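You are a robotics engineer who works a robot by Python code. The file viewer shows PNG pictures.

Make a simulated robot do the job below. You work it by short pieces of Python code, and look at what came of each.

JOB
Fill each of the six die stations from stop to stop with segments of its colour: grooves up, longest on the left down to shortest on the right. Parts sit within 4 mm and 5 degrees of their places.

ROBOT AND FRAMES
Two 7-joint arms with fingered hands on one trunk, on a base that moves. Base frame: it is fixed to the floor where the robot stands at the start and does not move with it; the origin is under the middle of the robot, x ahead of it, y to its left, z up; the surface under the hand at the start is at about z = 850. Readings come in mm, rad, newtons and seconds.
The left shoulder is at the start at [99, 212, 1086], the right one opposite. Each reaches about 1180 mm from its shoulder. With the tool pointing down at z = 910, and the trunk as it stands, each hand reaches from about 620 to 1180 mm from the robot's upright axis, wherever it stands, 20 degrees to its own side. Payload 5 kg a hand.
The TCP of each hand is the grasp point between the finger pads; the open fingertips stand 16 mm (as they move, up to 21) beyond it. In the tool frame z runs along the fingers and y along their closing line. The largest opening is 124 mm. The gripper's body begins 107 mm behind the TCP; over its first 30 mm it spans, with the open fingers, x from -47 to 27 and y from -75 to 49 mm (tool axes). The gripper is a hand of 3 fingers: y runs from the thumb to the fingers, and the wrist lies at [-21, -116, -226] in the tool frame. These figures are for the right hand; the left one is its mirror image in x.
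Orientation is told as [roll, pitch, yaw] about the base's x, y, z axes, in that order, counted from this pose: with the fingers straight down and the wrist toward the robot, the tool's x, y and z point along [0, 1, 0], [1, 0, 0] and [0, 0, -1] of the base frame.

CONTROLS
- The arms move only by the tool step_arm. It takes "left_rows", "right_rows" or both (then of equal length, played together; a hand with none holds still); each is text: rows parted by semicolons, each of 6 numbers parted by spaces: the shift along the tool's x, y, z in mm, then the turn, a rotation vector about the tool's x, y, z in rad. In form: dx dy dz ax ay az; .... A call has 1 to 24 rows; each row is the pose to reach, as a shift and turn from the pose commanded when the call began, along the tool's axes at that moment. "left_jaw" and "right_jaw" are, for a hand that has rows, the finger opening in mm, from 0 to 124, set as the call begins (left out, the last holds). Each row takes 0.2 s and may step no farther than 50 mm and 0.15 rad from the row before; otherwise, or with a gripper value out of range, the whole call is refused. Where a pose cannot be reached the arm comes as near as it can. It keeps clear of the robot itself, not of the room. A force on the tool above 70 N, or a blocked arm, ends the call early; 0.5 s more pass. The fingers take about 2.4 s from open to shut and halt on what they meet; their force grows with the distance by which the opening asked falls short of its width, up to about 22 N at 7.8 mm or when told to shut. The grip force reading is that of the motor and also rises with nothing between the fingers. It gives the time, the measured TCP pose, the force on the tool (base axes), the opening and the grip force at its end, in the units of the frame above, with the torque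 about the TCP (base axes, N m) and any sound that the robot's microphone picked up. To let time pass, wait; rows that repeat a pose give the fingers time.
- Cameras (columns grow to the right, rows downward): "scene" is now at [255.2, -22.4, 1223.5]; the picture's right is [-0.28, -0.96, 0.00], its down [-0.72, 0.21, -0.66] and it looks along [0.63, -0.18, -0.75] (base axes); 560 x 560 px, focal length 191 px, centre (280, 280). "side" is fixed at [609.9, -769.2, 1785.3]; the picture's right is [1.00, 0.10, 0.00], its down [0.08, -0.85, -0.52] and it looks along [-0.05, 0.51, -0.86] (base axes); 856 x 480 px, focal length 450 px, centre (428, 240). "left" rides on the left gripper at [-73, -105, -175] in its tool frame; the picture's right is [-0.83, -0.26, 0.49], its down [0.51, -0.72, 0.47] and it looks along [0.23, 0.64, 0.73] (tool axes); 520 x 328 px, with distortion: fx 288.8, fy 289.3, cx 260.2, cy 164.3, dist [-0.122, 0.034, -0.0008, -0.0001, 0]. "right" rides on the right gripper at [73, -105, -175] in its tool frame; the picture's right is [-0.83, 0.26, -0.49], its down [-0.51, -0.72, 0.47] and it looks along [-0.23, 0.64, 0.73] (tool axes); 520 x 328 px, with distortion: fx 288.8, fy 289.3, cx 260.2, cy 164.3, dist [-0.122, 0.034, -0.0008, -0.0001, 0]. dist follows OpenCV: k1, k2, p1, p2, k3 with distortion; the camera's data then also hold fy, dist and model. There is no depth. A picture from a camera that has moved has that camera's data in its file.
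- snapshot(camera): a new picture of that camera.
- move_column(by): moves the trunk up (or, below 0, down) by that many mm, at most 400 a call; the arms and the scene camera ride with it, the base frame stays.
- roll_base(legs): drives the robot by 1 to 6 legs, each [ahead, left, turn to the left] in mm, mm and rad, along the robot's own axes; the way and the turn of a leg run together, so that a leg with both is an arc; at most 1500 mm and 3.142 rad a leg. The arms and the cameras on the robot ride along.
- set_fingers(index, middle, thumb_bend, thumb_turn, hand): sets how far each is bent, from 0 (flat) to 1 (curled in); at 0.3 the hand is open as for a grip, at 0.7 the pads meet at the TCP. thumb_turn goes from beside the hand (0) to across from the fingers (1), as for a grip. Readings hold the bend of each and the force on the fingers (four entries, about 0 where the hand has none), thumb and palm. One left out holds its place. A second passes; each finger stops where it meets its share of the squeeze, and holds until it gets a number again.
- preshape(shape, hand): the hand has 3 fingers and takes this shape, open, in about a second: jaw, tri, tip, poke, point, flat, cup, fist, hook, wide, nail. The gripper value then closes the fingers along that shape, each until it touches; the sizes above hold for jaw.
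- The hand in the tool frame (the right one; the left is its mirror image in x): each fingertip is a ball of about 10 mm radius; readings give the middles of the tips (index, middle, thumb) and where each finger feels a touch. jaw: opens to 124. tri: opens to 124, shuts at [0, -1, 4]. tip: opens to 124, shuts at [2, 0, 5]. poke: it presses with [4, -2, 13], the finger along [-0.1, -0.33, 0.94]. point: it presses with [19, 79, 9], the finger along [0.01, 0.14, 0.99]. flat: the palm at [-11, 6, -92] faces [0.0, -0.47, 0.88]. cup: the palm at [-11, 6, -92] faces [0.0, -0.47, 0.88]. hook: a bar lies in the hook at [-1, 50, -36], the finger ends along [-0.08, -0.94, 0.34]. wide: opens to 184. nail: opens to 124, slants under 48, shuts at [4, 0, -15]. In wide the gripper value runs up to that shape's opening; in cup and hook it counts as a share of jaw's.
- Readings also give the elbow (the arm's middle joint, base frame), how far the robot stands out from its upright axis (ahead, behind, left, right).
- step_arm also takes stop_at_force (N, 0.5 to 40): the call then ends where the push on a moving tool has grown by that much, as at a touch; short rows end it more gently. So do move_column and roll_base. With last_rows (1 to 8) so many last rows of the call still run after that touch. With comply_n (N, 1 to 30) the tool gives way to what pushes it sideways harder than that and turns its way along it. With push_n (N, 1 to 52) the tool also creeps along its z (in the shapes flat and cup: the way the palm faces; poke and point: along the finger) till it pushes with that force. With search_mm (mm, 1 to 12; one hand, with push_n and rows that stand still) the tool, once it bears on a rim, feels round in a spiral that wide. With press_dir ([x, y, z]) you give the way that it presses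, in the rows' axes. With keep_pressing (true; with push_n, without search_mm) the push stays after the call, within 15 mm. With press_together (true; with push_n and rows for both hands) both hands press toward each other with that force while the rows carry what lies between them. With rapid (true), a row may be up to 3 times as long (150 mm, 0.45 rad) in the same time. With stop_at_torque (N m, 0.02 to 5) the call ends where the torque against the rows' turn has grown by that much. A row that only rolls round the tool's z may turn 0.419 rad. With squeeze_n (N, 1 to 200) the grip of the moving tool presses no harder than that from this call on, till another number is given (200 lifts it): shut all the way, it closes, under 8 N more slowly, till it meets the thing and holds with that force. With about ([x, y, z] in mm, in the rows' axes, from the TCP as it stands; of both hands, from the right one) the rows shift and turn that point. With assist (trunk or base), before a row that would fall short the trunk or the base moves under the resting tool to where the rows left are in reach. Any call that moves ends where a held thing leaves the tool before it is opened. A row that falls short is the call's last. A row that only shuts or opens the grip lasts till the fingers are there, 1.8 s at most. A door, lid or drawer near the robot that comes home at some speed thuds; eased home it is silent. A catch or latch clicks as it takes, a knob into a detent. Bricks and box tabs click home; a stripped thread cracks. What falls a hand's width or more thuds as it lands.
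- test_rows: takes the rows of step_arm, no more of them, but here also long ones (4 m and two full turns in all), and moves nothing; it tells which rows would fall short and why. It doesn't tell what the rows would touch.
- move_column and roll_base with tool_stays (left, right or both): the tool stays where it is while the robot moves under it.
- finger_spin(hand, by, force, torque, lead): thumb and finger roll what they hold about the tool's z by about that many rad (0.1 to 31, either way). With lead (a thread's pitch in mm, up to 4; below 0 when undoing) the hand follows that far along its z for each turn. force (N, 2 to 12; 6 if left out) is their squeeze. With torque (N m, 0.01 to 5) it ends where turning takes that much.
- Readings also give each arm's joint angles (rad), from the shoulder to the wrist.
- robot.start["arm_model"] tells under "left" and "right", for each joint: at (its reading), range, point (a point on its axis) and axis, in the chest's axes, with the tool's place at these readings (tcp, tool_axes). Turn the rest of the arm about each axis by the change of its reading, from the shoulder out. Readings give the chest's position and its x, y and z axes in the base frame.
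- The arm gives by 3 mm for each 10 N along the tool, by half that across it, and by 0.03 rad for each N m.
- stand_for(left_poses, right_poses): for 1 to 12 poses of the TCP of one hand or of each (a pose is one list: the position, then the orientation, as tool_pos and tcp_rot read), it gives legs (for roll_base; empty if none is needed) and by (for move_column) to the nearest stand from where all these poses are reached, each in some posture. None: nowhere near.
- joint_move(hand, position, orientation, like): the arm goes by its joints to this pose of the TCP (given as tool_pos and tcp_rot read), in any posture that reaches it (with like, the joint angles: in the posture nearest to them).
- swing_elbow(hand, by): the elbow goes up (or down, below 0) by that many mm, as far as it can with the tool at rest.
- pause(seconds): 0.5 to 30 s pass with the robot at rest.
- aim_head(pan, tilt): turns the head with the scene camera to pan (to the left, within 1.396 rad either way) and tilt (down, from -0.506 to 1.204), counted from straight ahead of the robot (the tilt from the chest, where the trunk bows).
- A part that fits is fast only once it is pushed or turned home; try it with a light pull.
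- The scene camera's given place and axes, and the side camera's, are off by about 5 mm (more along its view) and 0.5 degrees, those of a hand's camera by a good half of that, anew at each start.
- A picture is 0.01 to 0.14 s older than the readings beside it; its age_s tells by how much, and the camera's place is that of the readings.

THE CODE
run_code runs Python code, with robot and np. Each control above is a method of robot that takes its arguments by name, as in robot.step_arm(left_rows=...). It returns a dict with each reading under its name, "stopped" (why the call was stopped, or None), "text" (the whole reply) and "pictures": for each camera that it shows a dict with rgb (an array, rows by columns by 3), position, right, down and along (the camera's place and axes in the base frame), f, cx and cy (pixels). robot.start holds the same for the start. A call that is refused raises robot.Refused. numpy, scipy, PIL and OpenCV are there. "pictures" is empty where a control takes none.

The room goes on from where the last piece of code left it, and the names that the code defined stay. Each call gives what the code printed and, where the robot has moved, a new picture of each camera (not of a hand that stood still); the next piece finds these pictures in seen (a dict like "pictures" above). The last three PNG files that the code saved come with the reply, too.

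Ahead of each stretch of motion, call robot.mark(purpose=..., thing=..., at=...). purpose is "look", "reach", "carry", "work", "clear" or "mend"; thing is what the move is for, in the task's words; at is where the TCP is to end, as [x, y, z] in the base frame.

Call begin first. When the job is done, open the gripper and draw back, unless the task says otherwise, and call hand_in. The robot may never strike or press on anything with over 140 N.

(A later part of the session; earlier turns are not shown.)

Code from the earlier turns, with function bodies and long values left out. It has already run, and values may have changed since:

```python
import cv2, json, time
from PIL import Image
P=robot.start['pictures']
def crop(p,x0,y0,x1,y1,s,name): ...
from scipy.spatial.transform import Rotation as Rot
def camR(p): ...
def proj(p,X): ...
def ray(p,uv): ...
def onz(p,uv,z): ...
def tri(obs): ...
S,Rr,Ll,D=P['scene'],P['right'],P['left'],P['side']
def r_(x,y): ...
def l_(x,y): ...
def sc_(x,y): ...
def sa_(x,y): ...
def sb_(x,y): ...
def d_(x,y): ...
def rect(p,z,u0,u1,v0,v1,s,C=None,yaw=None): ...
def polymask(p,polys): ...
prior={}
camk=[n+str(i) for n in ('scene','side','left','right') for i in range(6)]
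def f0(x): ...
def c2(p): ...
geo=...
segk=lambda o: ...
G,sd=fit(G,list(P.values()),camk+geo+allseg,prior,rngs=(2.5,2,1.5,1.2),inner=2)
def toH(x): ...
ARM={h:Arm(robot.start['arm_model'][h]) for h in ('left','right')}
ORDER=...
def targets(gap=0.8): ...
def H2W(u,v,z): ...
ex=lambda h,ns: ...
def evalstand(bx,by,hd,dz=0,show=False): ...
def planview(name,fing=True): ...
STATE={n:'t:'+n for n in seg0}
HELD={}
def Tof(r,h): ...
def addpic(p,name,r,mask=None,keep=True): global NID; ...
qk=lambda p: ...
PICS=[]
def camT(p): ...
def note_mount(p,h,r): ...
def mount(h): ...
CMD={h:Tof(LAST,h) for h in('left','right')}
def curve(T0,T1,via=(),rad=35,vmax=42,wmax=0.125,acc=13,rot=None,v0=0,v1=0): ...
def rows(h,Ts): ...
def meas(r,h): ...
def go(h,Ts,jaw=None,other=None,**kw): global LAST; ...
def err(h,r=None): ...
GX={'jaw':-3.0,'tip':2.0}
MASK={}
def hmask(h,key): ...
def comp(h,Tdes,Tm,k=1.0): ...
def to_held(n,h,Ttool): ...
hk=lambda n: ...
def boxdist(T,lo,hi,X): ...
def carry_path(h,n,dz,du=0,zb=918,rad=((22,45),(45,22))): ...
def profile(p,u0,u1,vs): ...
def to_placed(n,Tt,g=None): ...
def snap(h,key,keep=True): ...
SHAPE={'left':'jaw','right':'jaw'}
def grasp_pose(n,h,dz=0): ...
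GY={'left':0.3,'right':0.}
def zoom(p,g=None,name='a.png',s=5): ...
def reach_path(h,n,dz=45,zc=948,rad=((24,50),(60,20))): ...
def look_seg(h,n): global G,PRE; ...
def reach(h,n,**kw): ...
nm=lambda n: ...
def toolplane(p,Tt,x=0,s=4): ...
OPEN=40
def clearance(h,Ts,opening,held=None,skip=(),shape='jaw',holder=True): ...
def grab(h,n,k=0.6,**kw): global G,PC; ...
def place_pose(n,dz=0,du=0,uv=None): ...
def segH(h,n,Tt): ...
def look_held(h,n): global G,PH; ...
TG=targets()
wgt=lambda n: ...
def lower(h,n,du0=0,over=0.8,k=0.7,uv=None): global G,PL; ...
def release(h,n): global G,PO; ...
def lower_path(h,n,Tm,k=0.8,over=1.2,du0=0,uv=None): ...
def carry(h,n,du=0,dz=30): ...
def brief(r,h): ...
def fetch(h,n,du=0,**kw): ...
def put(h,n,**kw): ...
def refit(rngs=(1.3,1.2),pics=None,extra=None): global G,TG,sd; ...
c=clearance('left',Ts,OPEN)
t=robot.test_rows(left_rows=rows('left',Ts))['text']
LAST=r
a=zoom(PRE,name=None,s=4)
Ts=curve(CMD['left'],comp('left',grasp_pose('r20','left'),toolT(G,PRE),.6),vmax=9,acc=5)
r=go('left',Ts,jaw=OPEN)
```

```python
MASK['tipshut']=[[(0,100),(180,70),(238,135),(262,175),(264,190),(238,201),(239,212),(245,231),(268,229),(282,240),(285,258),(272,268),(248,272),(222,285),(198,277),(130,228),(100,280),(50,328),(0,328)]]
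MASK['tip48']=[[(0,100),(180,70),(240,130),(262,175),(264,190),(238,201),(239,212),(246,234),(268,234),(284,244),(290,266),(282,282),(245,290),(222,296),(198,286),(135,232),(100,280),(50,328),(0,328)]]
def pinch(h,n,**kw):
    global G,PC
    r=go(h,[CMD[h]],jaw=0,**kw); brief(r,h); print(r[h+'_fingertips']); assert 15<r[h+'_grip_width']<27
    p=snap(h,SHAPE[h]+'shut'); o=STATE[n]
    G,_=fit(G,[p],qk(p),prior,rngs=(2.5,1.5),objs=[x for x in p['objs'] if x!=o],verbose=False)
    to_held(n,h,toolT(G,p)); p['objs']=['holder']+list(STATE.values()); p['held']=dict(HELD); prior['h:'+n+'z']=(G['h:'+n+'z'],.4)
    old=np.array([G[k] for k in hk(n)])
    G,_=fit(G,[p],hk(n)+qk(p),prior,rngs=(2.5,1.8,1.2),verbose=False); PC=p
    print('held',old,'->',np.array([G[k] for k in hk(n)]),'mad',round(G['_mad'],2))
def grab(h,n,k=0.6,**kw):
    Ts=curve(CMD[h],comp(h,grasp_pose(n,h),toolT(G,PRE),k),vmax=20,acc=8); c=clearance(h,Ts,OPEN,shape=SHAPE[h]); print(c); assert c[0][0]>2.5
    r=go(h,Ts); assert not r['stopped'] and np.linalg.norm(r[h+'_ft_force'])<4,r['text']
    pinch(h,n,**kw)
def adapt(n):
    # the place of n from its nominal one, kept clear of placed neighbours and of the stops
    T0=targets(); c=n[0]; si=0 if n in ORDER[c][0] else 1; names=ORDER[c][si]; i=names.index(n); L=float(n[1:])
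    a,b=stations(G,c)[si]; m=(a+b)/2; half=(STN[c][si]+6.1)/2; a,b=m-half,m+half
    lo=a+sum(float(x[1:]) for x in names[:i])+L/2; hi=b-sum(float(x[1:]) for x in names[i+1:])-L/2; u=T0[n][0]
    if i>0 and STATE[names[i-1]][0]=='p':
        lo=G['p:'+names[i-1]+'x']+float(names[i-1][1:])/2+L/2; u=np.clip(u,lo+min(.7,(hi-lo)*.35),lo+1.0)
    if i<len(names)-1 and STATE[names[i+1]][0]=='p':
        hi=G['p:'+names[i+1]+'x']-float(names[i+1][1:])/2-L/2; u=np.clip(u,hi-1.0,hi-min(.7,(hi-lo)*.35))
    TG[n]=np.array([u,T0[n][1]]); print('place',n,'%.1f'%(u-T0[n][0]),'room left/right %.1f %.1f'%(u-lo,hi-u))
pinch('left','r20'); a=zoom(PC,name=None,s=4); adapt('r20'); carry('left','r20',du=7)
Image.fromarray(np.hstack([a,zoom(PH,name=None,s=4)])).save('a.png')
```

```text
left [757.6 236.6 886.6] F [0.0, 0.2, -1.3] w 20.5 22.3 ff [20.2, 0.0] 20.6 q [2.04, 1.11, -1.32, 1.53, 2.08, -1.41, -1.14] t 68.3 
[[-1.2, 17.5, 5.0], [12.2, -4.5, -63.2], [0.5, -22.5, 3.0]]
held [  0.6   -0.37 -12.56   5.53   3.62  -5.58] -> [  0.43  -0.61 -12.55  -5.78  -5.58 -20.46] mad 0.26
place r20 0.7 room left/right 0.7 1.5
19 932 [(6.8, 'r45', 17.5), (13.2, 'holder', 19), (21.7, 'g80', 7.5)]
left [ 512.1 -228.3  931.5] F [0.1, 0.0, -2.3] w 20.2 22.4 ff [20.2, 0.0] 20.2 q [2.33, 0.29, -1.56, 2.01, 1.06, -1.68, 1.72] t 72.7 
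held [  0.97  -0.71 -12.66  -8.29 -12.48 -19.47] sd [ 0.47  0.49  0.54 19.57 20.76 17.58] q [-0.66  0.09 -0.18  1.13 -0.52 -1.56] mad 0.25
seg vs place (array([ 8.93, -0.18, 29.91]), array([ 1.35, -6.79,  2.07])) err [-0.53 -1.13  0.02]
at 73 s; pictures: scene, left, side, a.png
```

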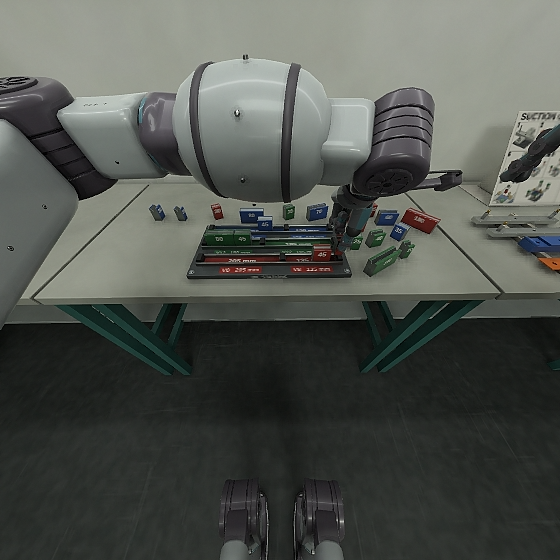

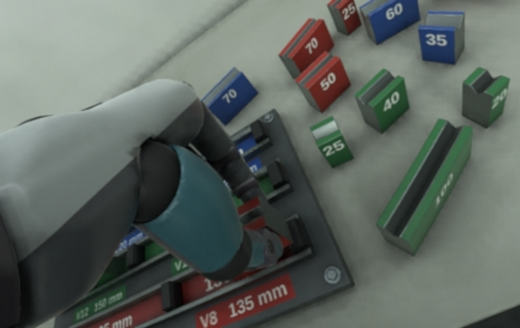

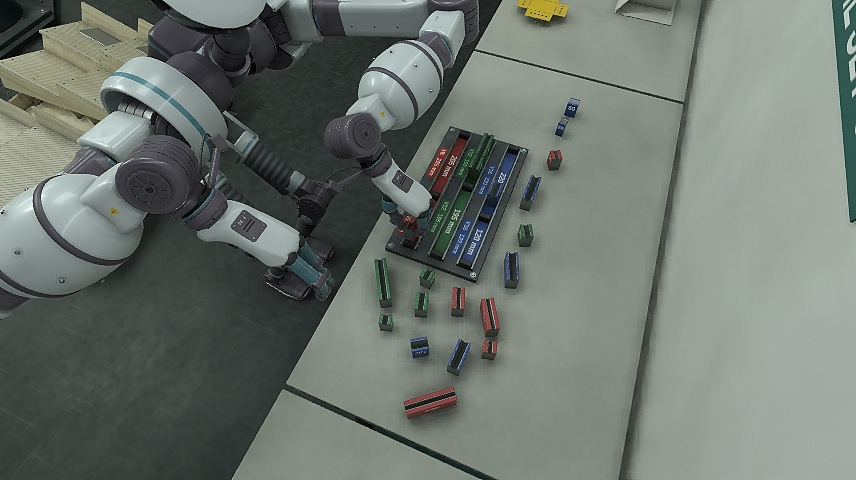

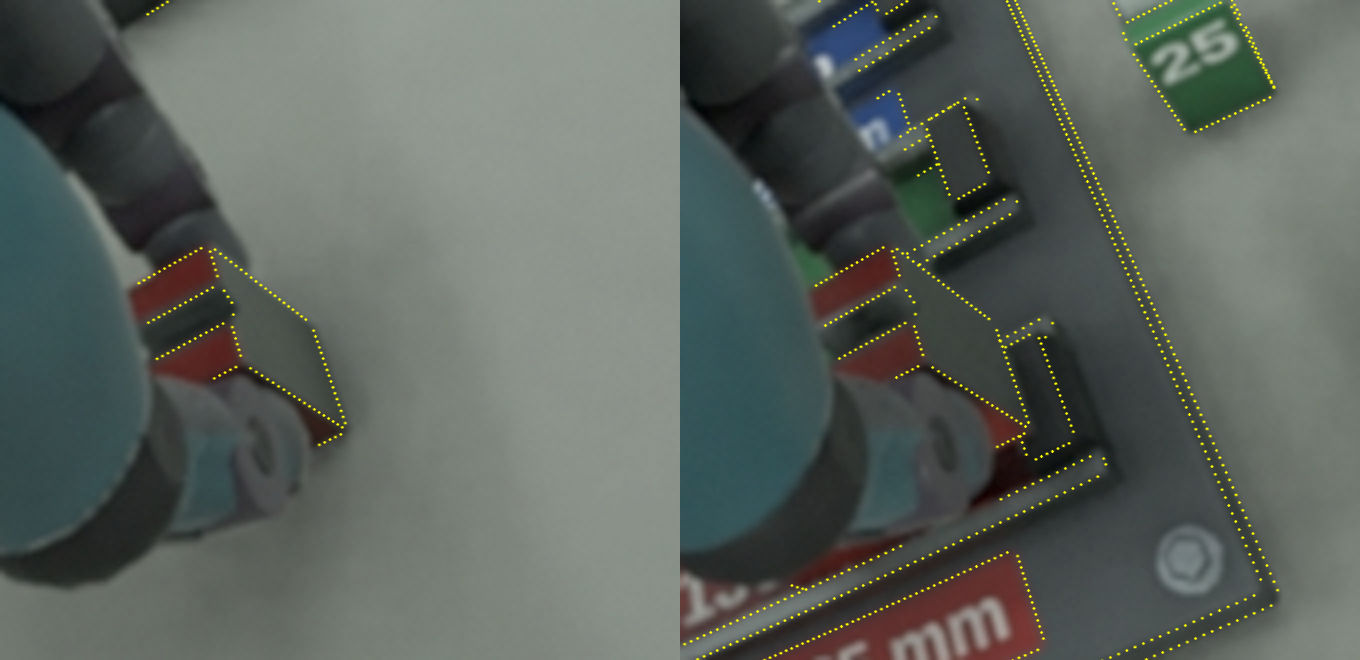

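```python
TG['r20'][0]-=0.5
put('left','r20',k=0.9)
```

```text
10 [(-0.9, 'r45', 4), (2.3, 'holder', 4.75), (68.8, 'g100', 0.25)]
left [ 514.8 -219.1  902.9] F [0.3, 0.6, 0.1] w 20.2 21.8 ff [20.5, 0.0] 20.4 q [2.29, 0.3, -1.59, 2.03, 1.01, -1.67, 1.73] t 75.0 
down: seg vs place [-0.01 -0.18  0.47] [2.33 3.74 3.96] cmd z 901.5
open 40.7 [-0.5, 0.1, 0.1] [0.0, 0.0, 0.0, 0.1, 0.0, 0.0] None
placed r20 [-0.21 -0.36  8.58] sd [ 0.46  0.33 24.08] mad 0.26
at 77 s; pictures: scene, left, side, b.png
```

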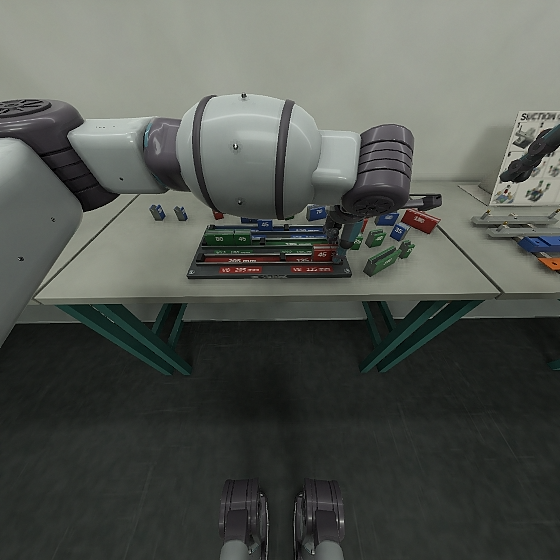

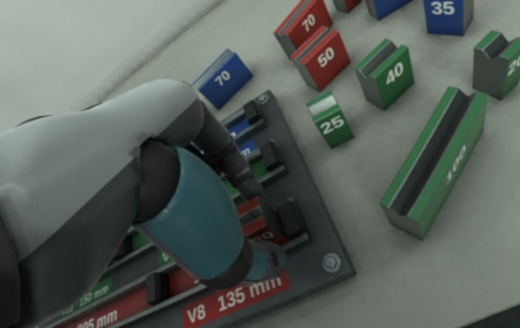

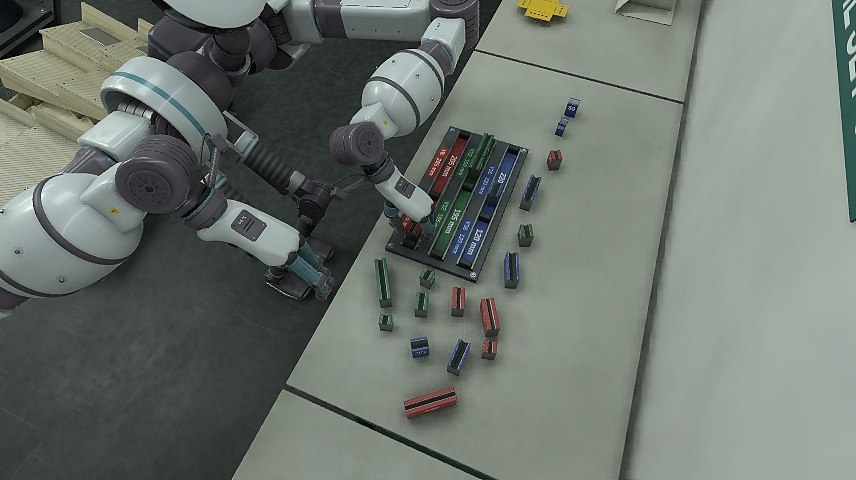

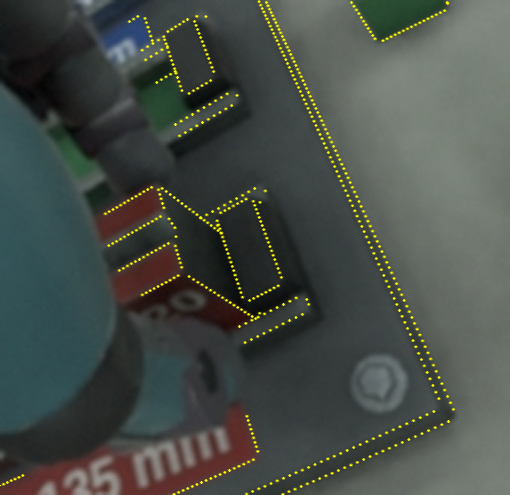

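```python
GX['tip']=0.5; GY['left']=-0.6
adapt('r30'); fetch('left','r30')
```

```text
place r30 0.0 room left/right 3.5 2.6
15 [(6.3, 'r20', 1.25), (8.6, 'r45', 1.25), (13.8, 'holder', 0.25)]
left [860.8  54.7 930.3] F [-0.9, -0.3, 0.4] w 40.7 0.0 ff [0.0, 0.1] 0.0 q [2.31, 0.75, -1.59, 1.62, 1.02, -1.49, 1.38] t 79.9 
look r30 shift [ -0.35  -0.19 -11.14] sd [ 0.29  0.43 19.78] q [ 0.46 -0.16  0.07  0.07 -0.07  0.57] mad 0.22 err [-1.67 -0.45 -1.39]
[(5.9, 'r30', 5), (42.9, 'holder', 5), (62.0, 'b80', 5)]
left [862.3  55.1 888.4] F [-0.2, -0.5, -0.1] w 22.4 21.6 ff [18.7, 0.0] 19.2 q [2.25, 0.75, -1.61, 1.63, 0.97, -1.44, 1.4] t 83.0 
[[-2.3, 20.0, 5.2], [11.9, -4.1, -64.1], [0.3, -20.6, 2.8]]
held [  1.18  -1.   -14.08  -3.91  -0.87  -2.4 ] -> [  0.82  -0.05 -14.02  -6.3   -5.57 -22.24] mad 0.25
13 922 [(10.2, 'g45', 9.5), (11.9, 'g80', 7.75), (20.8, 'holder', 13)]
left [568.1 -44.4 934.7] F [0.8, -0.6, -3.2] w 22.3 21.4 ff [18.7, 0.1] 18.6 q [2.34, 0.72, -1.56, 2.26, 1.06, -1.59, 1.56] t 86.0 
held [  1.37   0.15 -13.99  -4.07   4.21 -22.97] sd [ 0.61  0.54  0.55 19.1  25.06 20.36] q [ 0.93 -0.02 -0.    0.15 -0.34  0.53] mad 0.31
seg vs place (array([ 1.1 , -0.13, 30.6 ]), array([5.54, 7.54, 1.56])) err [-0.7  -0.51  0.57]
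at 86 s; pictures: scene, left, side, a.png
```

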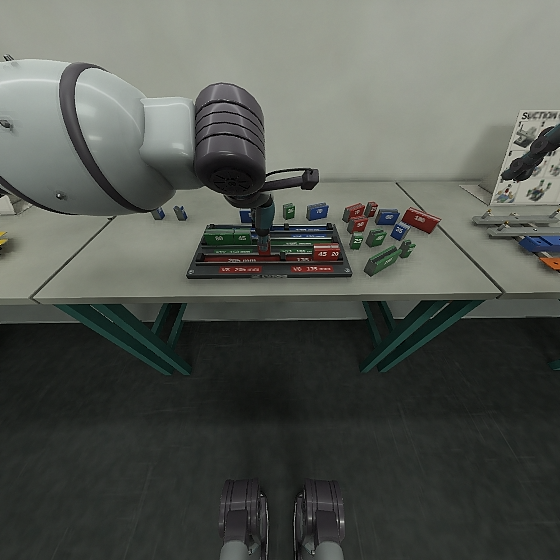

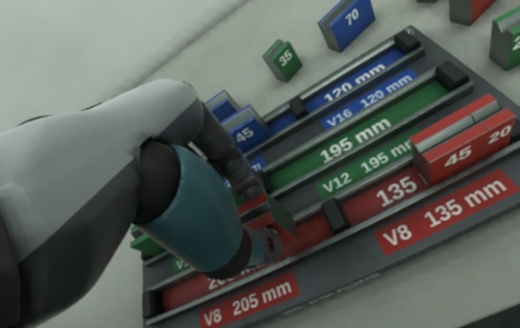

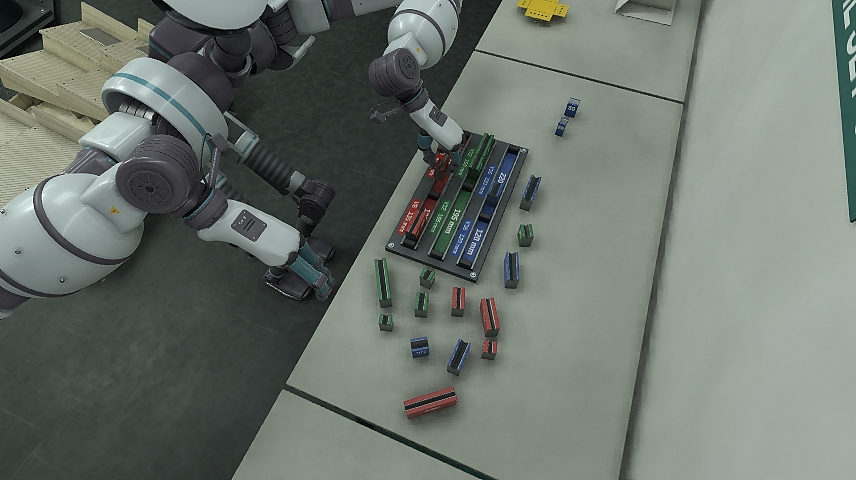

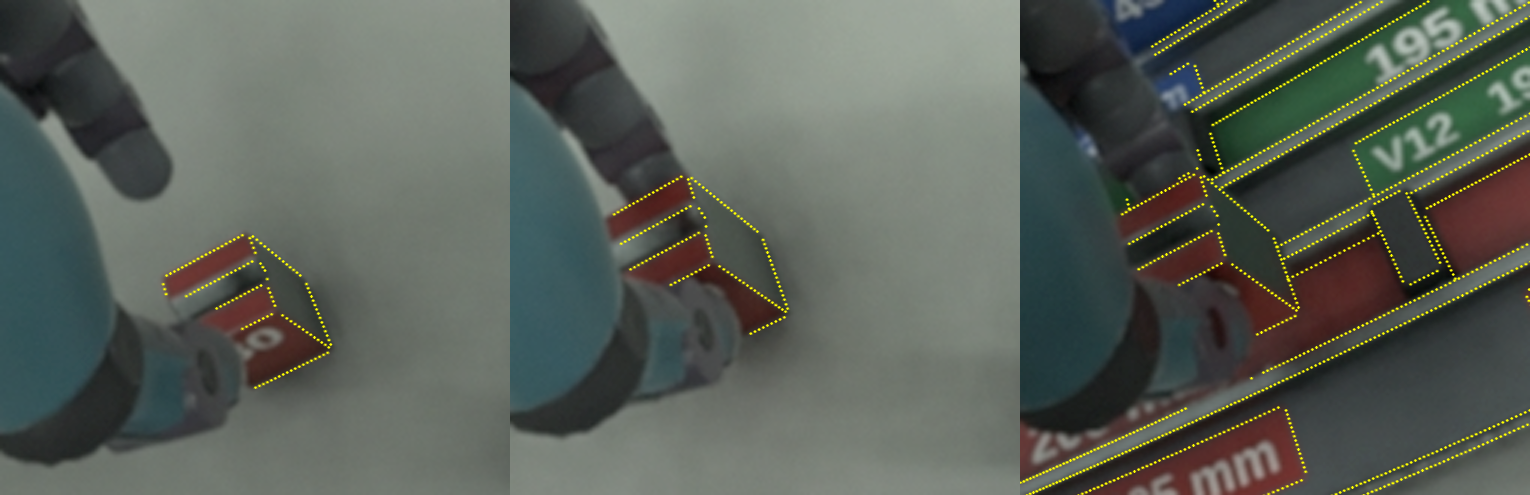

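```python
put('left','r30',k=0.9)
adapt('b20'); fetch('left','b20')
```

```text
10 [(1.9, 'holder', 4.25), (38.4, 'g45', 7), (81.9, 'g80', 7)]
left [568.9 -42.8 904.7] F [0.5, 0.1, -0.1] w 22.4 21.7 ff [18.7, 0.1] 18.8 q [2.29, 0.73, -1.58, 2.26, 1.01, -1.57, 1.57] t 88.2 
down: seg vs place [0.41 0.48 1.08] [-1.14 14.44  0.22] cmd z 902.8
open 40.3 [-0.6, -0.1, 0.6] [0.0, 0.1, 0.1, 0.0, 0.1, 0.0] None
placed r30 [0.95 0.5  1.49] sd [ 0.42  0.3  22.2 ] mad 0.34
place b20 0.0 room left/right 3.9 2.2
18 [(6.8, 'r30', 0.25), (14.6, 'holder', 0.25), (21.4, 'g45', 4.75)]
left [887.7 175.8 932.9] F [0.4, 1.1, -0.1] w 40.3 0.0 ff [0.0, 0.1] 0.0 q [2.17, 0.74, -1.35, 0.92, 2.08, -1.64, -1.41] t 93.9 
look b20 shift [0. 0. 0.] sd [ 1.2  1.2 50. ] q [-0.  0.  0. -0.  0. -0.] mad 0.89 err [-0.74 -1.22 -1.02]
Traceback (most recent call last):
  File "code39", line 3, in <module>
    adapt('b20'); fetch('left','b20')
                  ~~~~~^^^^^^^^^^^^^^
  File "code32", line 28, in fetch
    d=reach(h,n,**kw); assert np.abs(d[:2]).max()<3 and abs(d[2])<120 and G['_mad']<.45
                              ^^^^^^^^^^^^^^^^^^^^^^^^^^^^^^^^^^^^^^^^^^^^^^^^^^^^^^^^^
AssertionError
at 94 s; pictures: scene, left, side, b.png
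```

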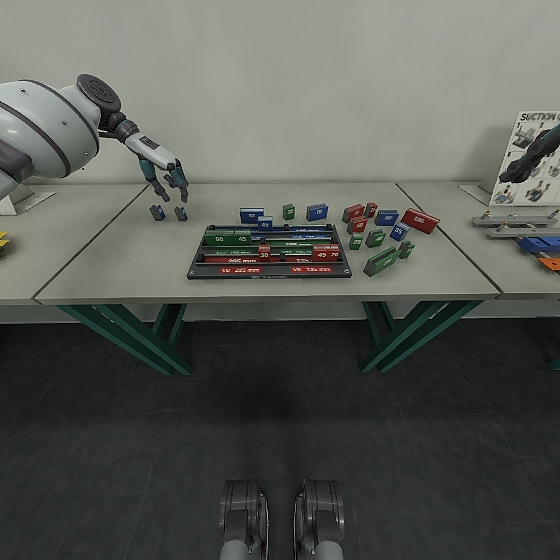

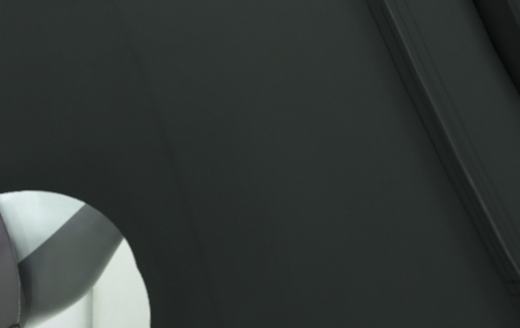

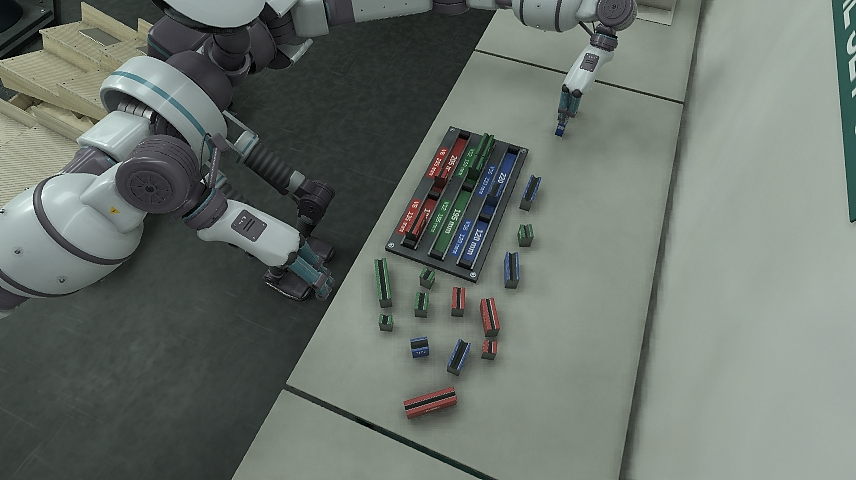

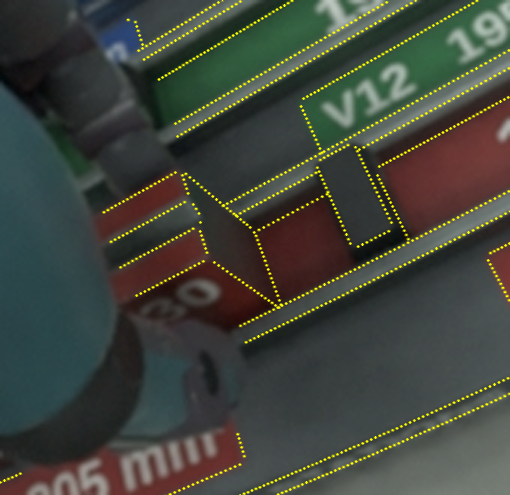

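```python
PICS.remove(PRE) if False else None
PICS[:]=[q for q in PICS if q is not PRE]
pa=addpic(seen['scene'],'scene',LAST,polymask(S,[[(0,60),(130,60),(192,165),(192,204),(150,203),(100,175),(0,230)]]))
pb=addpic(seen['side'],'side',LAST,polymask(D,[[(545,0),(640,0),(620,60),(582,110),(568,126),(554,126),(556,80)]]))
refit()
for n in('b20','b30'): print(n,np.array([G[k] for k in segk('t:'+n)]),np.array([sd[k] for k in segk('t:'+n)]))
tiles=[]
for q in PICS:
    if q['name']=='left' and 't:b20' in q['objs']:
        uv=pj(q,cam(G,q),obj_T(G,'t:b20')[None,:3,3]+[0,0,22])[0]
        if 30<uv[0]<490 and 30<uv[1]<298 and not q['mask'][int(uv[1]),int(uv[0])]: tiles.append(overlay(G,q,(uv[0]-30,uv[1]-30,int(uv[0]-30)+60,int(uv[1]-30)+60),4))
for q in(pa,pb):
    uv=pj(q,cam(G,q),obj_T(G,'t:b20')[None,:3,3]+[0,0,22])[0]; tiles.append(overlay(G,q,(uv[0]-15,uv[1]-15,int(uv[0]-15)+30,int(uv[1]-15)+30),8))
print(len(tiles)); Image.fromarray(np.hstack(tiles[-7:])).save('a.png')
print(CMD['left'][:3,3],PRE['tool'][:3,3],LAST['left_tool_pos'],grasp_pose('b20','left')[:3,3],LAST['left_wrist_torque'])
```

```text
{'hx': 622.19, 'hy': -75.31, 'hyaw': -299.98, 'z0': 851.29, 'zp': 865.38, 'zs': 1.94, 'pitch': 70.17, 'cl': 6.89, 'sw': 11.42, 'se': 11.49, 'ri': 15.26, 'rb': 14.02, 'rh': 11.08, 'sh': 18.51, '_mad': 0.26}
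[[ 1.15  1.45 -6.    0.52  2.9   0.62  0.35  0.35  0.53  0.46  0.46  0.52]
 [ 2.59  1.22 -0.24 -3.07 -2.69 -0.24  0.85  0.72  0.77  1.35  1.55  1.06]]
{'g45': [1.1, -0.4, 3.7], 'r20': [0.3, -0.3, 1.9], 'g80': [-0.2, -0.2, 7.4], 'r45': [0.9, -0.5, 1.0], 'b45': [-0.2, 0.3, 1.8], 'r30': [1.1, 0.4, 5.9]}
b20 [  888.29   178.49 -1995.  ] [ 0.24  0.22 12.56]
b30 [  922.91   258.13 -1888.7 ] [0.31 0.3  9.43]
6
[888.64 177.52 932.65] [887.91 176.3  931.63] [887.7, 175.8, 932.9] [888.5  177.74 887.29] [0.04, 0.0, 0.01]
at 94 s; pictures: a.png
```

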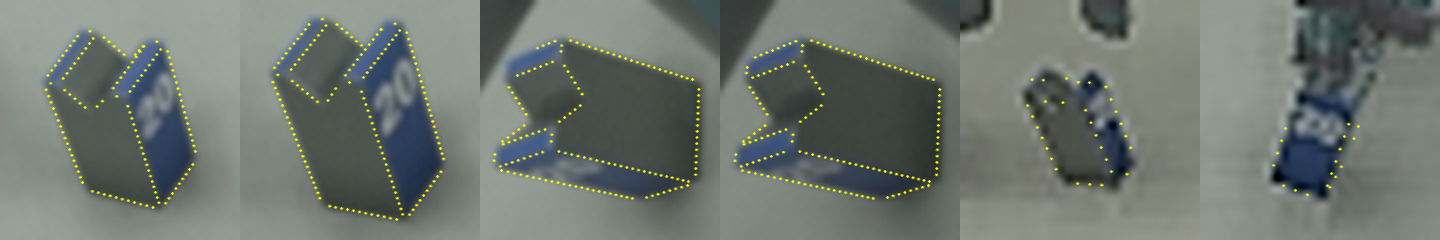

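```python
def tool_avg(h):
    p=robot.snapshot(camera=h)['pictures'][h]; A=camT(p)@np.linalg.inv(mount(h)); B=Tof(LAST,h)
    T=np.eye(4); T[:3,3]=(A[:3,3]+B[:3,3])/2; T[:3,:3]=Rot.from_matrix([A[:3,:3],B[:3,:3]]).mean().as_matrix(); return T
def blind_grab(h,n):
    Ts=curve(CMD[h],comp(h,grasp_pose(n,h),tool_avg(h),.6),vmax=20,acc=8); c=clearance(h,Ts,OPEN,shape=SHAPE[h]); print(c); assert c[0][0]>2.5
    r=go(h,Ts); assert not r['stopped'] and np.linalg.norm(r[h+'_ft_force'])<4,r['text']
    r=go(h,[CMD[h]],jaw=0); brief(r,h); print(r[h+'_fingertips']); assert 15<r[h+'_grip_width']<27
    to_held(n,h,tool_avg(h)); o='h:'+n; G[o+'a']-=17; G[o+'y']=-.3; print(np.array([G[k] for k in hk(n)]))
adapt('b20'); blind_grab('left','b20'); carry('left','b20'); zoom(PH,s=4);
```

```text
place b20 0.0 room left/right 3.8 2.2
[(6.6, 'b20', 5), (24.5, 'b30', 5), (83.2, 'holder', 5)]
left [887.6 178.6 887.5] F [0.3, -0.1, 0.7] w 22.5 21.8 ff [19.1, 0.0] 19.2 q [2.11, 0.74, -1.34, 0.92, 2.06, -1.62, -1.47] t 96.7 
[[-1.8, 18.4, 4.5], [11.7, -3.9, -62.6], [1.1, -21.6, 3.0]]
[  0.2   -0.3  -14.01  -0.67  -1.43 -14.98]
19 922 [(11.6, 'b45', 12.25), (13.7, 'holder', 19), (26.7, 'b80', 9.25)]
left [ 649.4 -262.5  932.7] F [0.0, 0.4, -1.5] w 21.5 21.7 ff [19.0, 0.0] 18.9 q [2.4, 0.28, -1.67, 1.69, 1.1, -1.43, 1.49] t 100.9 
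held [  0.9   -0.27 -14.12  -0.68  -6.28 -12.76] sd [ 0.35  0.5   0.54 19.91 19.45 14.61] q [-0.69 -0.44  0.05  0.27  0.27 -1.24] mad 0.25
seg vs place (array([ 2.76,  0.93, 29.59]), array([ 6.79, -6.88,  0.88])) err [ 0.07 -1.98 -0.3 ]
at 101 s; pictures: scene, left, side, a.png
```

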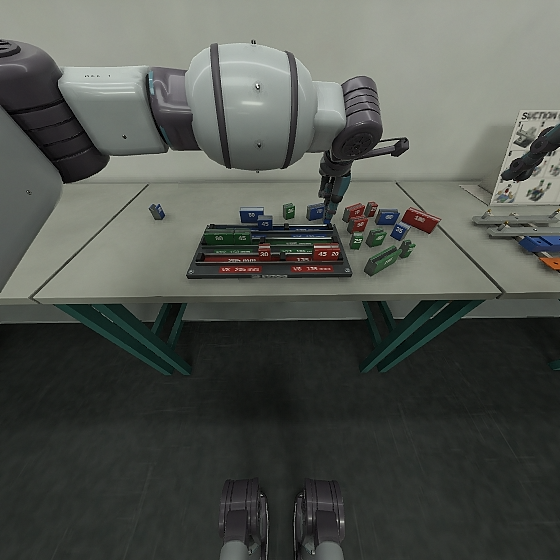

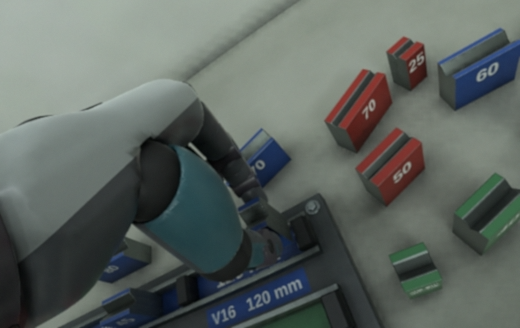

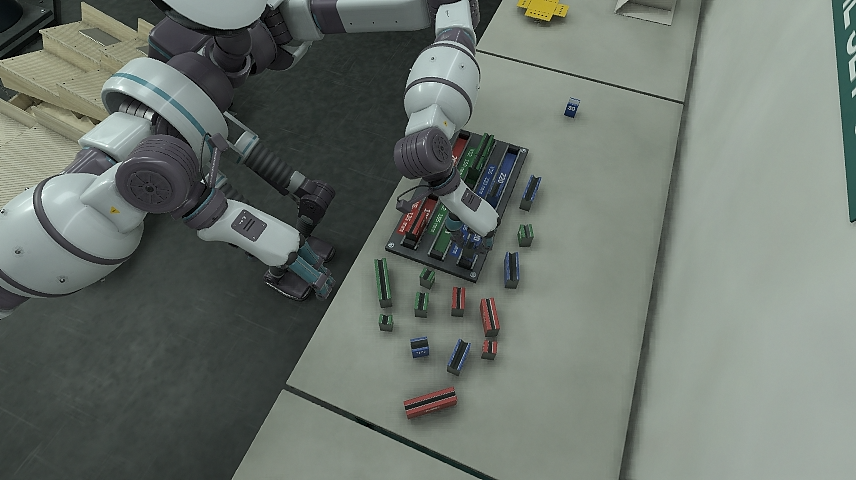

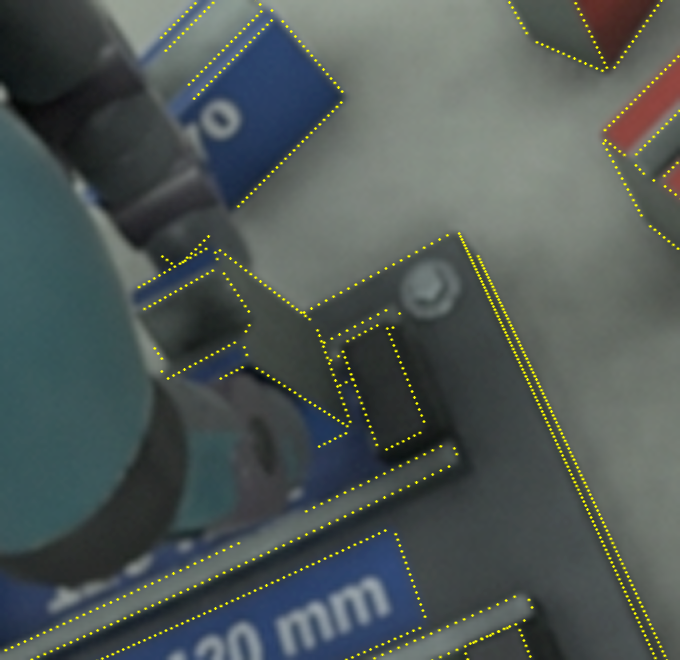

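```python
TG['b20'][0]-=0.3
put('left','b20',k=0.9)
h,n='left','b30'
T1=grasp_pose(n,h); T1[:2,3]+=[.5,.8]; T0=CMD[h]
Ts=curve(T0,T1,via=[np.r_[T0[:2,3],950],np.r_[T1[:2,3],950]],rad=((24,50),(50,26)),vmax=44,acc=12)
c=clearance(h,Ts,OPEN,shape='tip'); print(len(Ts),c); assert c[0][0]>4 and len(Ts)<=24
t=robot.test_rows(left_rows=rows(h,Ts))['text']; assert t.startswith('every row'),t
robot.mark(purpose='reach',thing=nm(n),at=T1[:3,3].round(1).tolist())
r=go(h,Ts); brief(r,h); assert not r['stopped'] and np.linalg.norm(r['left_ft_force'])<4
Tt=tool_avg(h); x=tf(np.linalg.inv(Tt),obj_T(G,'t:b30')[None,:3,3])[0]; print(x,R2rpy(Tt[:3,:3])); assert abs(x[0])<3 and abs(x[1])<2.5
r=go(h,[CMD[h]],jaw=0); brief(r,h); print(r[h+'_fingertips']); assert 15<r[h+'_grip_width']<27
to_held(n,h,Tt); G['h:b30a']-=15; G['h:b30y']=-.3; print(np.array([G[k] for k in hk(n)]))
adapt(n); carry(h,n,du=-7); zoom(PH,s=4);
```

```text
10 [(1.4, 'holder', 4.25), (49.7, 'b70', 7), (74.1, 'g25', 7)]
left [ 648.9 -258.6  903.6] F [1.6, 0.1, -1.0] w 21.7 22.3 ff [20.2, 0.0] 19.1 q [2.36, 0.28, -1.7, 1.69, 1.07, -1.41, 1.5] t 103.1 
down: seg vs place [-0.86 -0.04  0.7 ] [ -0.46 -11.31  -5.88] cmd z 902.6
open 40.0 [0.4, -0.9, -1.0] [0.1, 0.0, 0.0, 0.0, 0.0, 0.1] None
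placed b20 [-0.34 -0.21  1.08] sd [ 0.48  0.25 25.06] mad 0.26
19 [(6.7, 'b30', 17.75), (6.9, 'b20', 0.25), (14.4, 'holder', 0.25)]
left [924.2 256.7 887.4] F [1.3, 0.4, -0.3] w 39.3 0.0 ff [0.1, 0.0] 0.0 q [2.15, 0.75, -1.39, 0.72, 2.08, -1.65, -1.55] t 108.9 
[-1.85 -0.35 36.16] [ 0.    0.   -1.89]
left [924.2 256.8 887. ] F [0.5, 1.2, 0.1] w 21.3 22.5 ff [20.6, 0.0] 21.0 q [2.15, 0.75, -1.39, 0.72, 2.08, -1.65, -1.55] t 110.4 
[[-2.9, 19.9, 5.2], [13.2, -4.4, -63.7], [0.0, -20.3, 2.9]]
[  1.85  -0.3  -14.16   1.56  -0.03 -13.87]
place b30 -0.5 room left/right 2.5 0.7
19 922 [(7.7, 'b20', 19), (10.5, 'b45', 13.75), (21.0, 'holder', 19)]
left [ 658.7 -228.5  934.1] F [-0.3, -0.6, -3.3] w 20.6 22.0 ff [20.2, 0.0] 20.1 q [2.42, 0.35, -1.7, 1.74, 1.12, -1.4, 1.48] t 114.7 
held [  2.31   0.6  -13.88  -4.72  -1.24 -18.8 ] sd [ 0.3   0.45  0.55 14.25 16.52 15.53] q [ 0.36 -0.5   1.11 -0.35 -0.27 -0.79] mad 0.24
seg vs place (array([-5.29, -0.13, 30.69]), array([-0.91, -0.71, -5.69])) err [-1.41 -0.87  0.4 ]
at 115 s; pictures: scene, left, side, b.png, a.png
```

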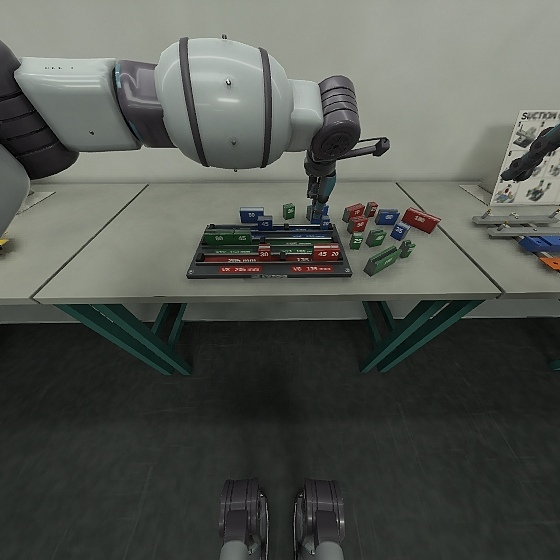

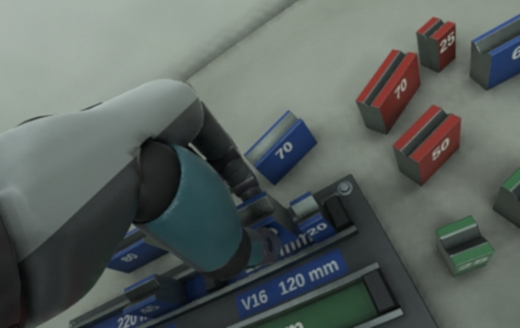

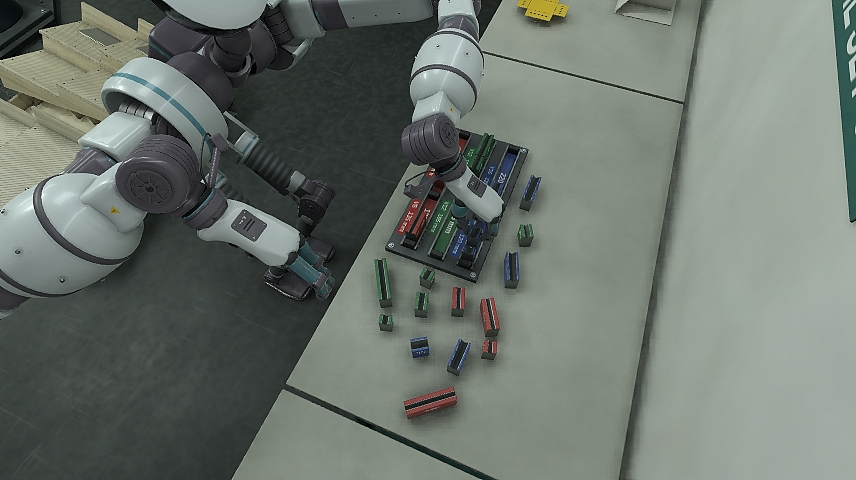

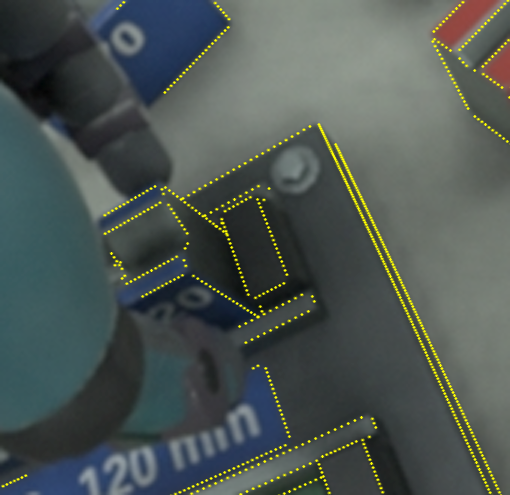

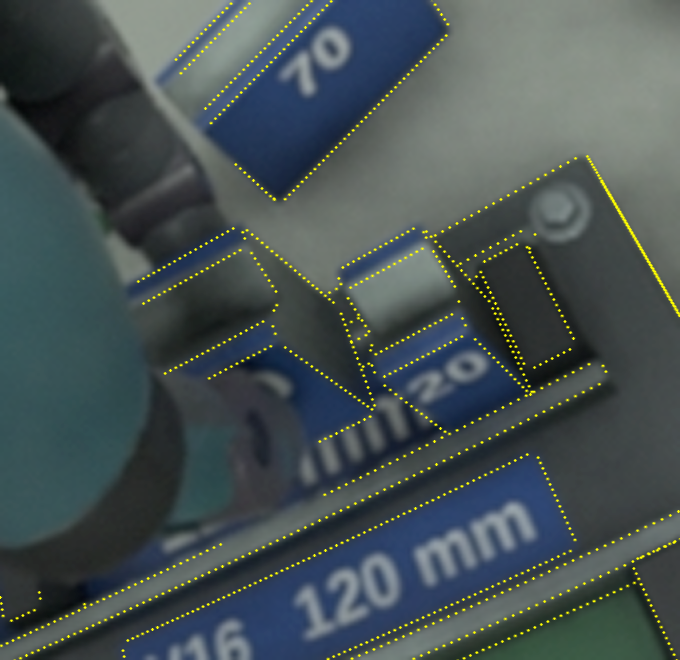

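```python
TG['b30'][0]+=0.2
put('left','b30',k=0.8)
C_=np.array(LAST['chest position']); Rc=np.array(LAST['chest axes']).T
def simik(h,Ts,q,cen=0):
    out=[]
    for T in Ts:
        q,e,m,Pj=ARM[h].ik(Rc.T@(T[:3,3]-C_),Rc.T@T[:3,:3],q,it=12,cen=cen); out.append((q,e,toH(C_+Rc@Pj[3])))
    return out
# left: check min-norm against what the arm did; right: predict
T0=CMD['right']; print(T0[:3,3],toH(T0[:3,3]))
T1=grasp_pose('g100','right',45)
for via in ([],[T0[:3,3]*[1,1,0]+[20,15,975]]):
    Ts=curve(T0,T1,via=via,rad=80,vmax=25); o=simik('right',Ts,LAST['right_joint angles'])
    print(len(Ts)); [print(q,round(e,1),el.round()) for q,e,el in o[1::2]+o[-1:]]
    print(robot.test_rows(right_rows=rows('right',Ts+[grasp_pose('g100','right'),T1,pose(H2W(36,10,950),[0,0,-.3]),pose(H2W(-130,-60,950),[0,0,-.3]),pose(H2W(-130,-60,903),[0,0,-.3])]))['text'])
```

```text
10 [(1.5, 'b20', 3), (1.5, 'holder', 5), (42.1, 'b70', 7)]
left [ 655.3 -233.8  903.2] F [-1.7, 1.0, -2.7] w 20.7 21.8 ff [19.9, 0.1] 20.6 q [2.39, 0.34, -1.72, 1.74, 1.09, -1.39, 1.52] t 117.1 
down: seg vs place [-0.22  0.67  0.24] [-1.59  1.32  1.14] cmd z 902.4
Traceback (most recent call last):
  File "code43", line 3, in <module>
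    put('left','b30',k=0.8)
    ~~~^^^^^^^^^^^^^^^^^^^^
  File "code33", line 6, in put
    assert ok,'not seated as expected'
           ^^
AssertionError: not seated as expected
at 117 s; pictures: scene, left, side, b.png
```

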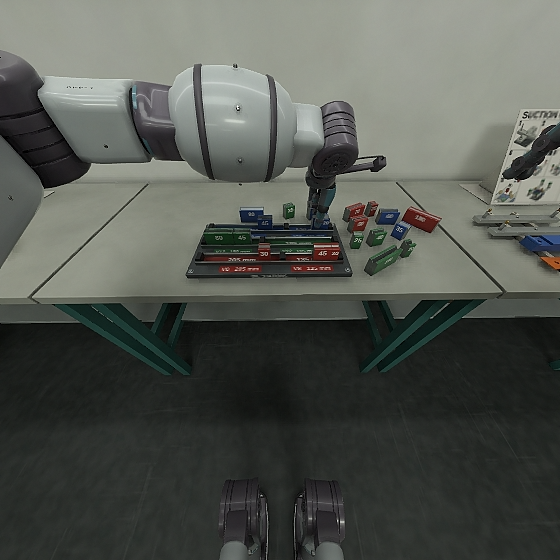

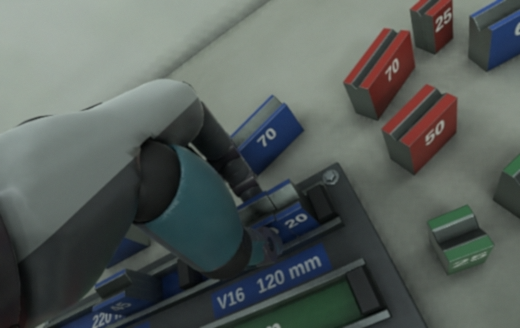

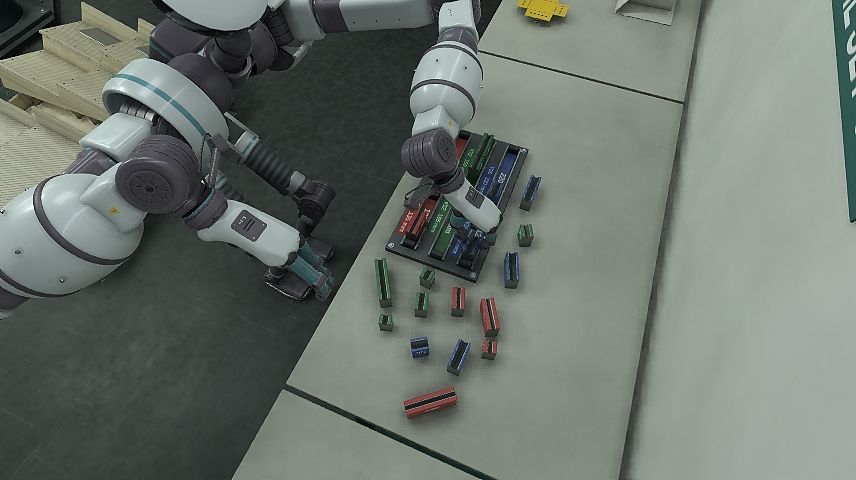

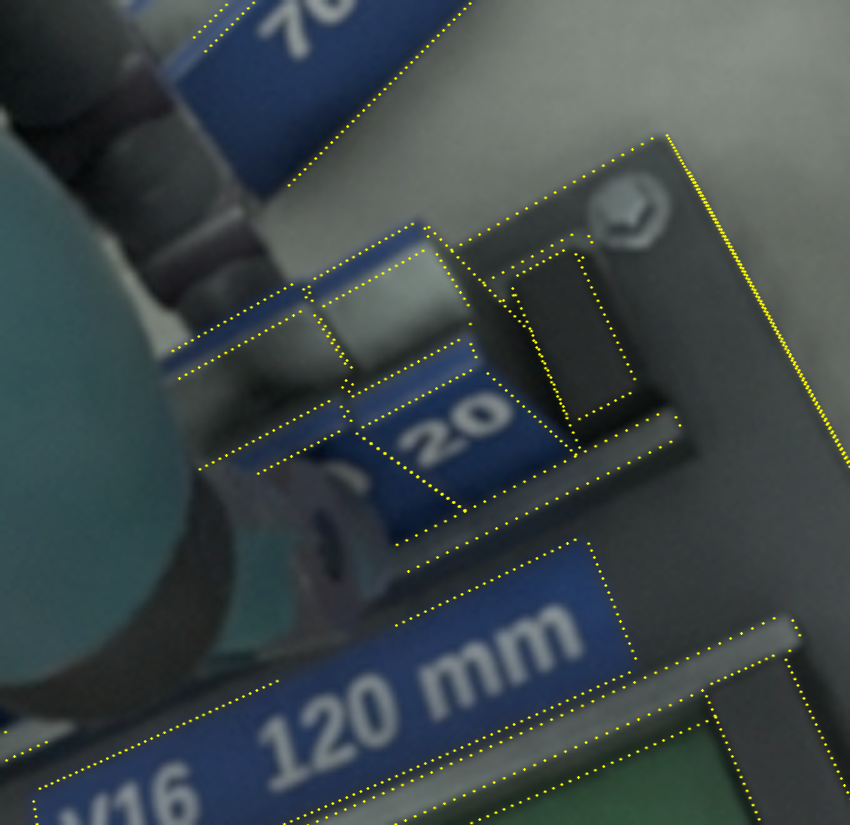

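```python
release('left','b30'); zoom(PO,s=3,name='b.png')
C_=np.array(LAST['chest position']); Rc=np.array(LAST['chest axes']).T
def simik(h,Ts,q,cen=0):
    out=[]
    for T in Ts:
        q,e,m,Pj=ARM[h].ik(Rc.T@(T[:3,3]-C_),Rc.T@T[:3,:3],q,it=12,cen=cen); out.append((q,e,toH(C_+Rc@Pj[3])))
    return out
T0=CMD['right']; print(T0[:3,3],toH(T0[:3,3]),LAST['right_tool_pos'])
T1=grasp_pose('g100','right',45)
for via in ([],[T0[:3,3]*[1,1,0]+[20,15,975]]):
    Ts=curve(T0,T1,via=via,rad=80,vmax=25); o=simik('right',Ts,LAST['right_joint angles'])
    print(len(Ts)); [print(q,round(e,1),el.round()) for q,e,el in o[1::3]+o[-1:]]
    print(robot.test_rows(right_rows=rows('right',Ts+[grasp_pose('g100','right'),T1,pose(H2W(36,10,950),[0,0,-.3]),pose(H2W(-130,-60,950),[0,0,-.3]),pose(H2W(-130,-60,903),[0,0,-.3])]))['text'])
```

```text
open 41.5 [-0.4, 0.7, 0.8] [0.1, 0.0, 0.0, 0.0, 0.0, 0.0] None
placed b30 [-0.17  0.37  2.01] sd [ 1.41  0.22 21.02] mad 0.26
[ 333.18 -438.41 1098.6 ] [ 432.29 -168.81 1098.6 ] [333.2, -439.7, 1099.3]
12
[ 0.69  1.66  0.46  2.27  1.58 -1.41  0.7 ] 0.0 [ 711. -592. 1152.]
[ 0.54  1.76  0.42  2.28  1.58 -1.15  0.6 ] 0.0 [ 703. -579. 1191.]
[ 0.34  1.89  0.44  2.26  1.6  -0.89  0.5 ] 0.0 [ 687. -542. 1236.]
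[ 0.14  2.    0.48  2.21  1.62 -0.7   0.37] 0.0 [ 666. -491. 1264.]
[ 0.12  2.01  0.49  2.2   1.63 -0.68  0.36] 0.0 [ 663. -486. 1265.]
right hand would fall short: row 15, 16, 17 (row 15: the arm would meet the other arm; short by 137.0 mm and 0.279 rad; the last pose is in reach with the trunk moved by 50.0 mm; with assist the robot looks for a place from which the rows are in reach)
right fingertips at the last pose, as now bent (base frame): [[675.0, 54.0, 901.0], [669.0, 30.0, 900.0], [536.0, 88.0, 903.0]]
13
[ 0.71  1.61  0.46  2.29  1.54 -1.47  0.72] 0.0 [ 713. -592. 1127.]
[ 0.64  1.55  0.39  2.34  1.43 -1.38  0.69] 0.0 [ 715. -588. 1096.]
[ 0.49  1.75  0.31  2.32  1.45 -1.02  0.63] 0.0 [ 705. -573. 1181.]
[ 0.22  1.97  0.42  2.24  1.58 -0.72  0.45] 0.0 [ 672. -510. 1261.]
[ 0.14  2.03  0.46  2.2   1.64 -0.66  0.36] 0.0 [ 660. -486. 1274.]
right hand would fall short: row 16, 17, 18 (row 16: the arm would meet the other arm; short by 136.0 mm and 0.279 rad; the last pose is in reach with the trunk moved by 50.0 mm; with assist the robot looks for a place from which the rows are in reach)
right fingertips at the last pose, as now bent (base frame): [[675.0, 54.0, 901.0], [669.0, 30.0, 900.0], [536.0, 88.0, 903.0]]
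at 119 s; pictures: scene, left, side, b.png
```

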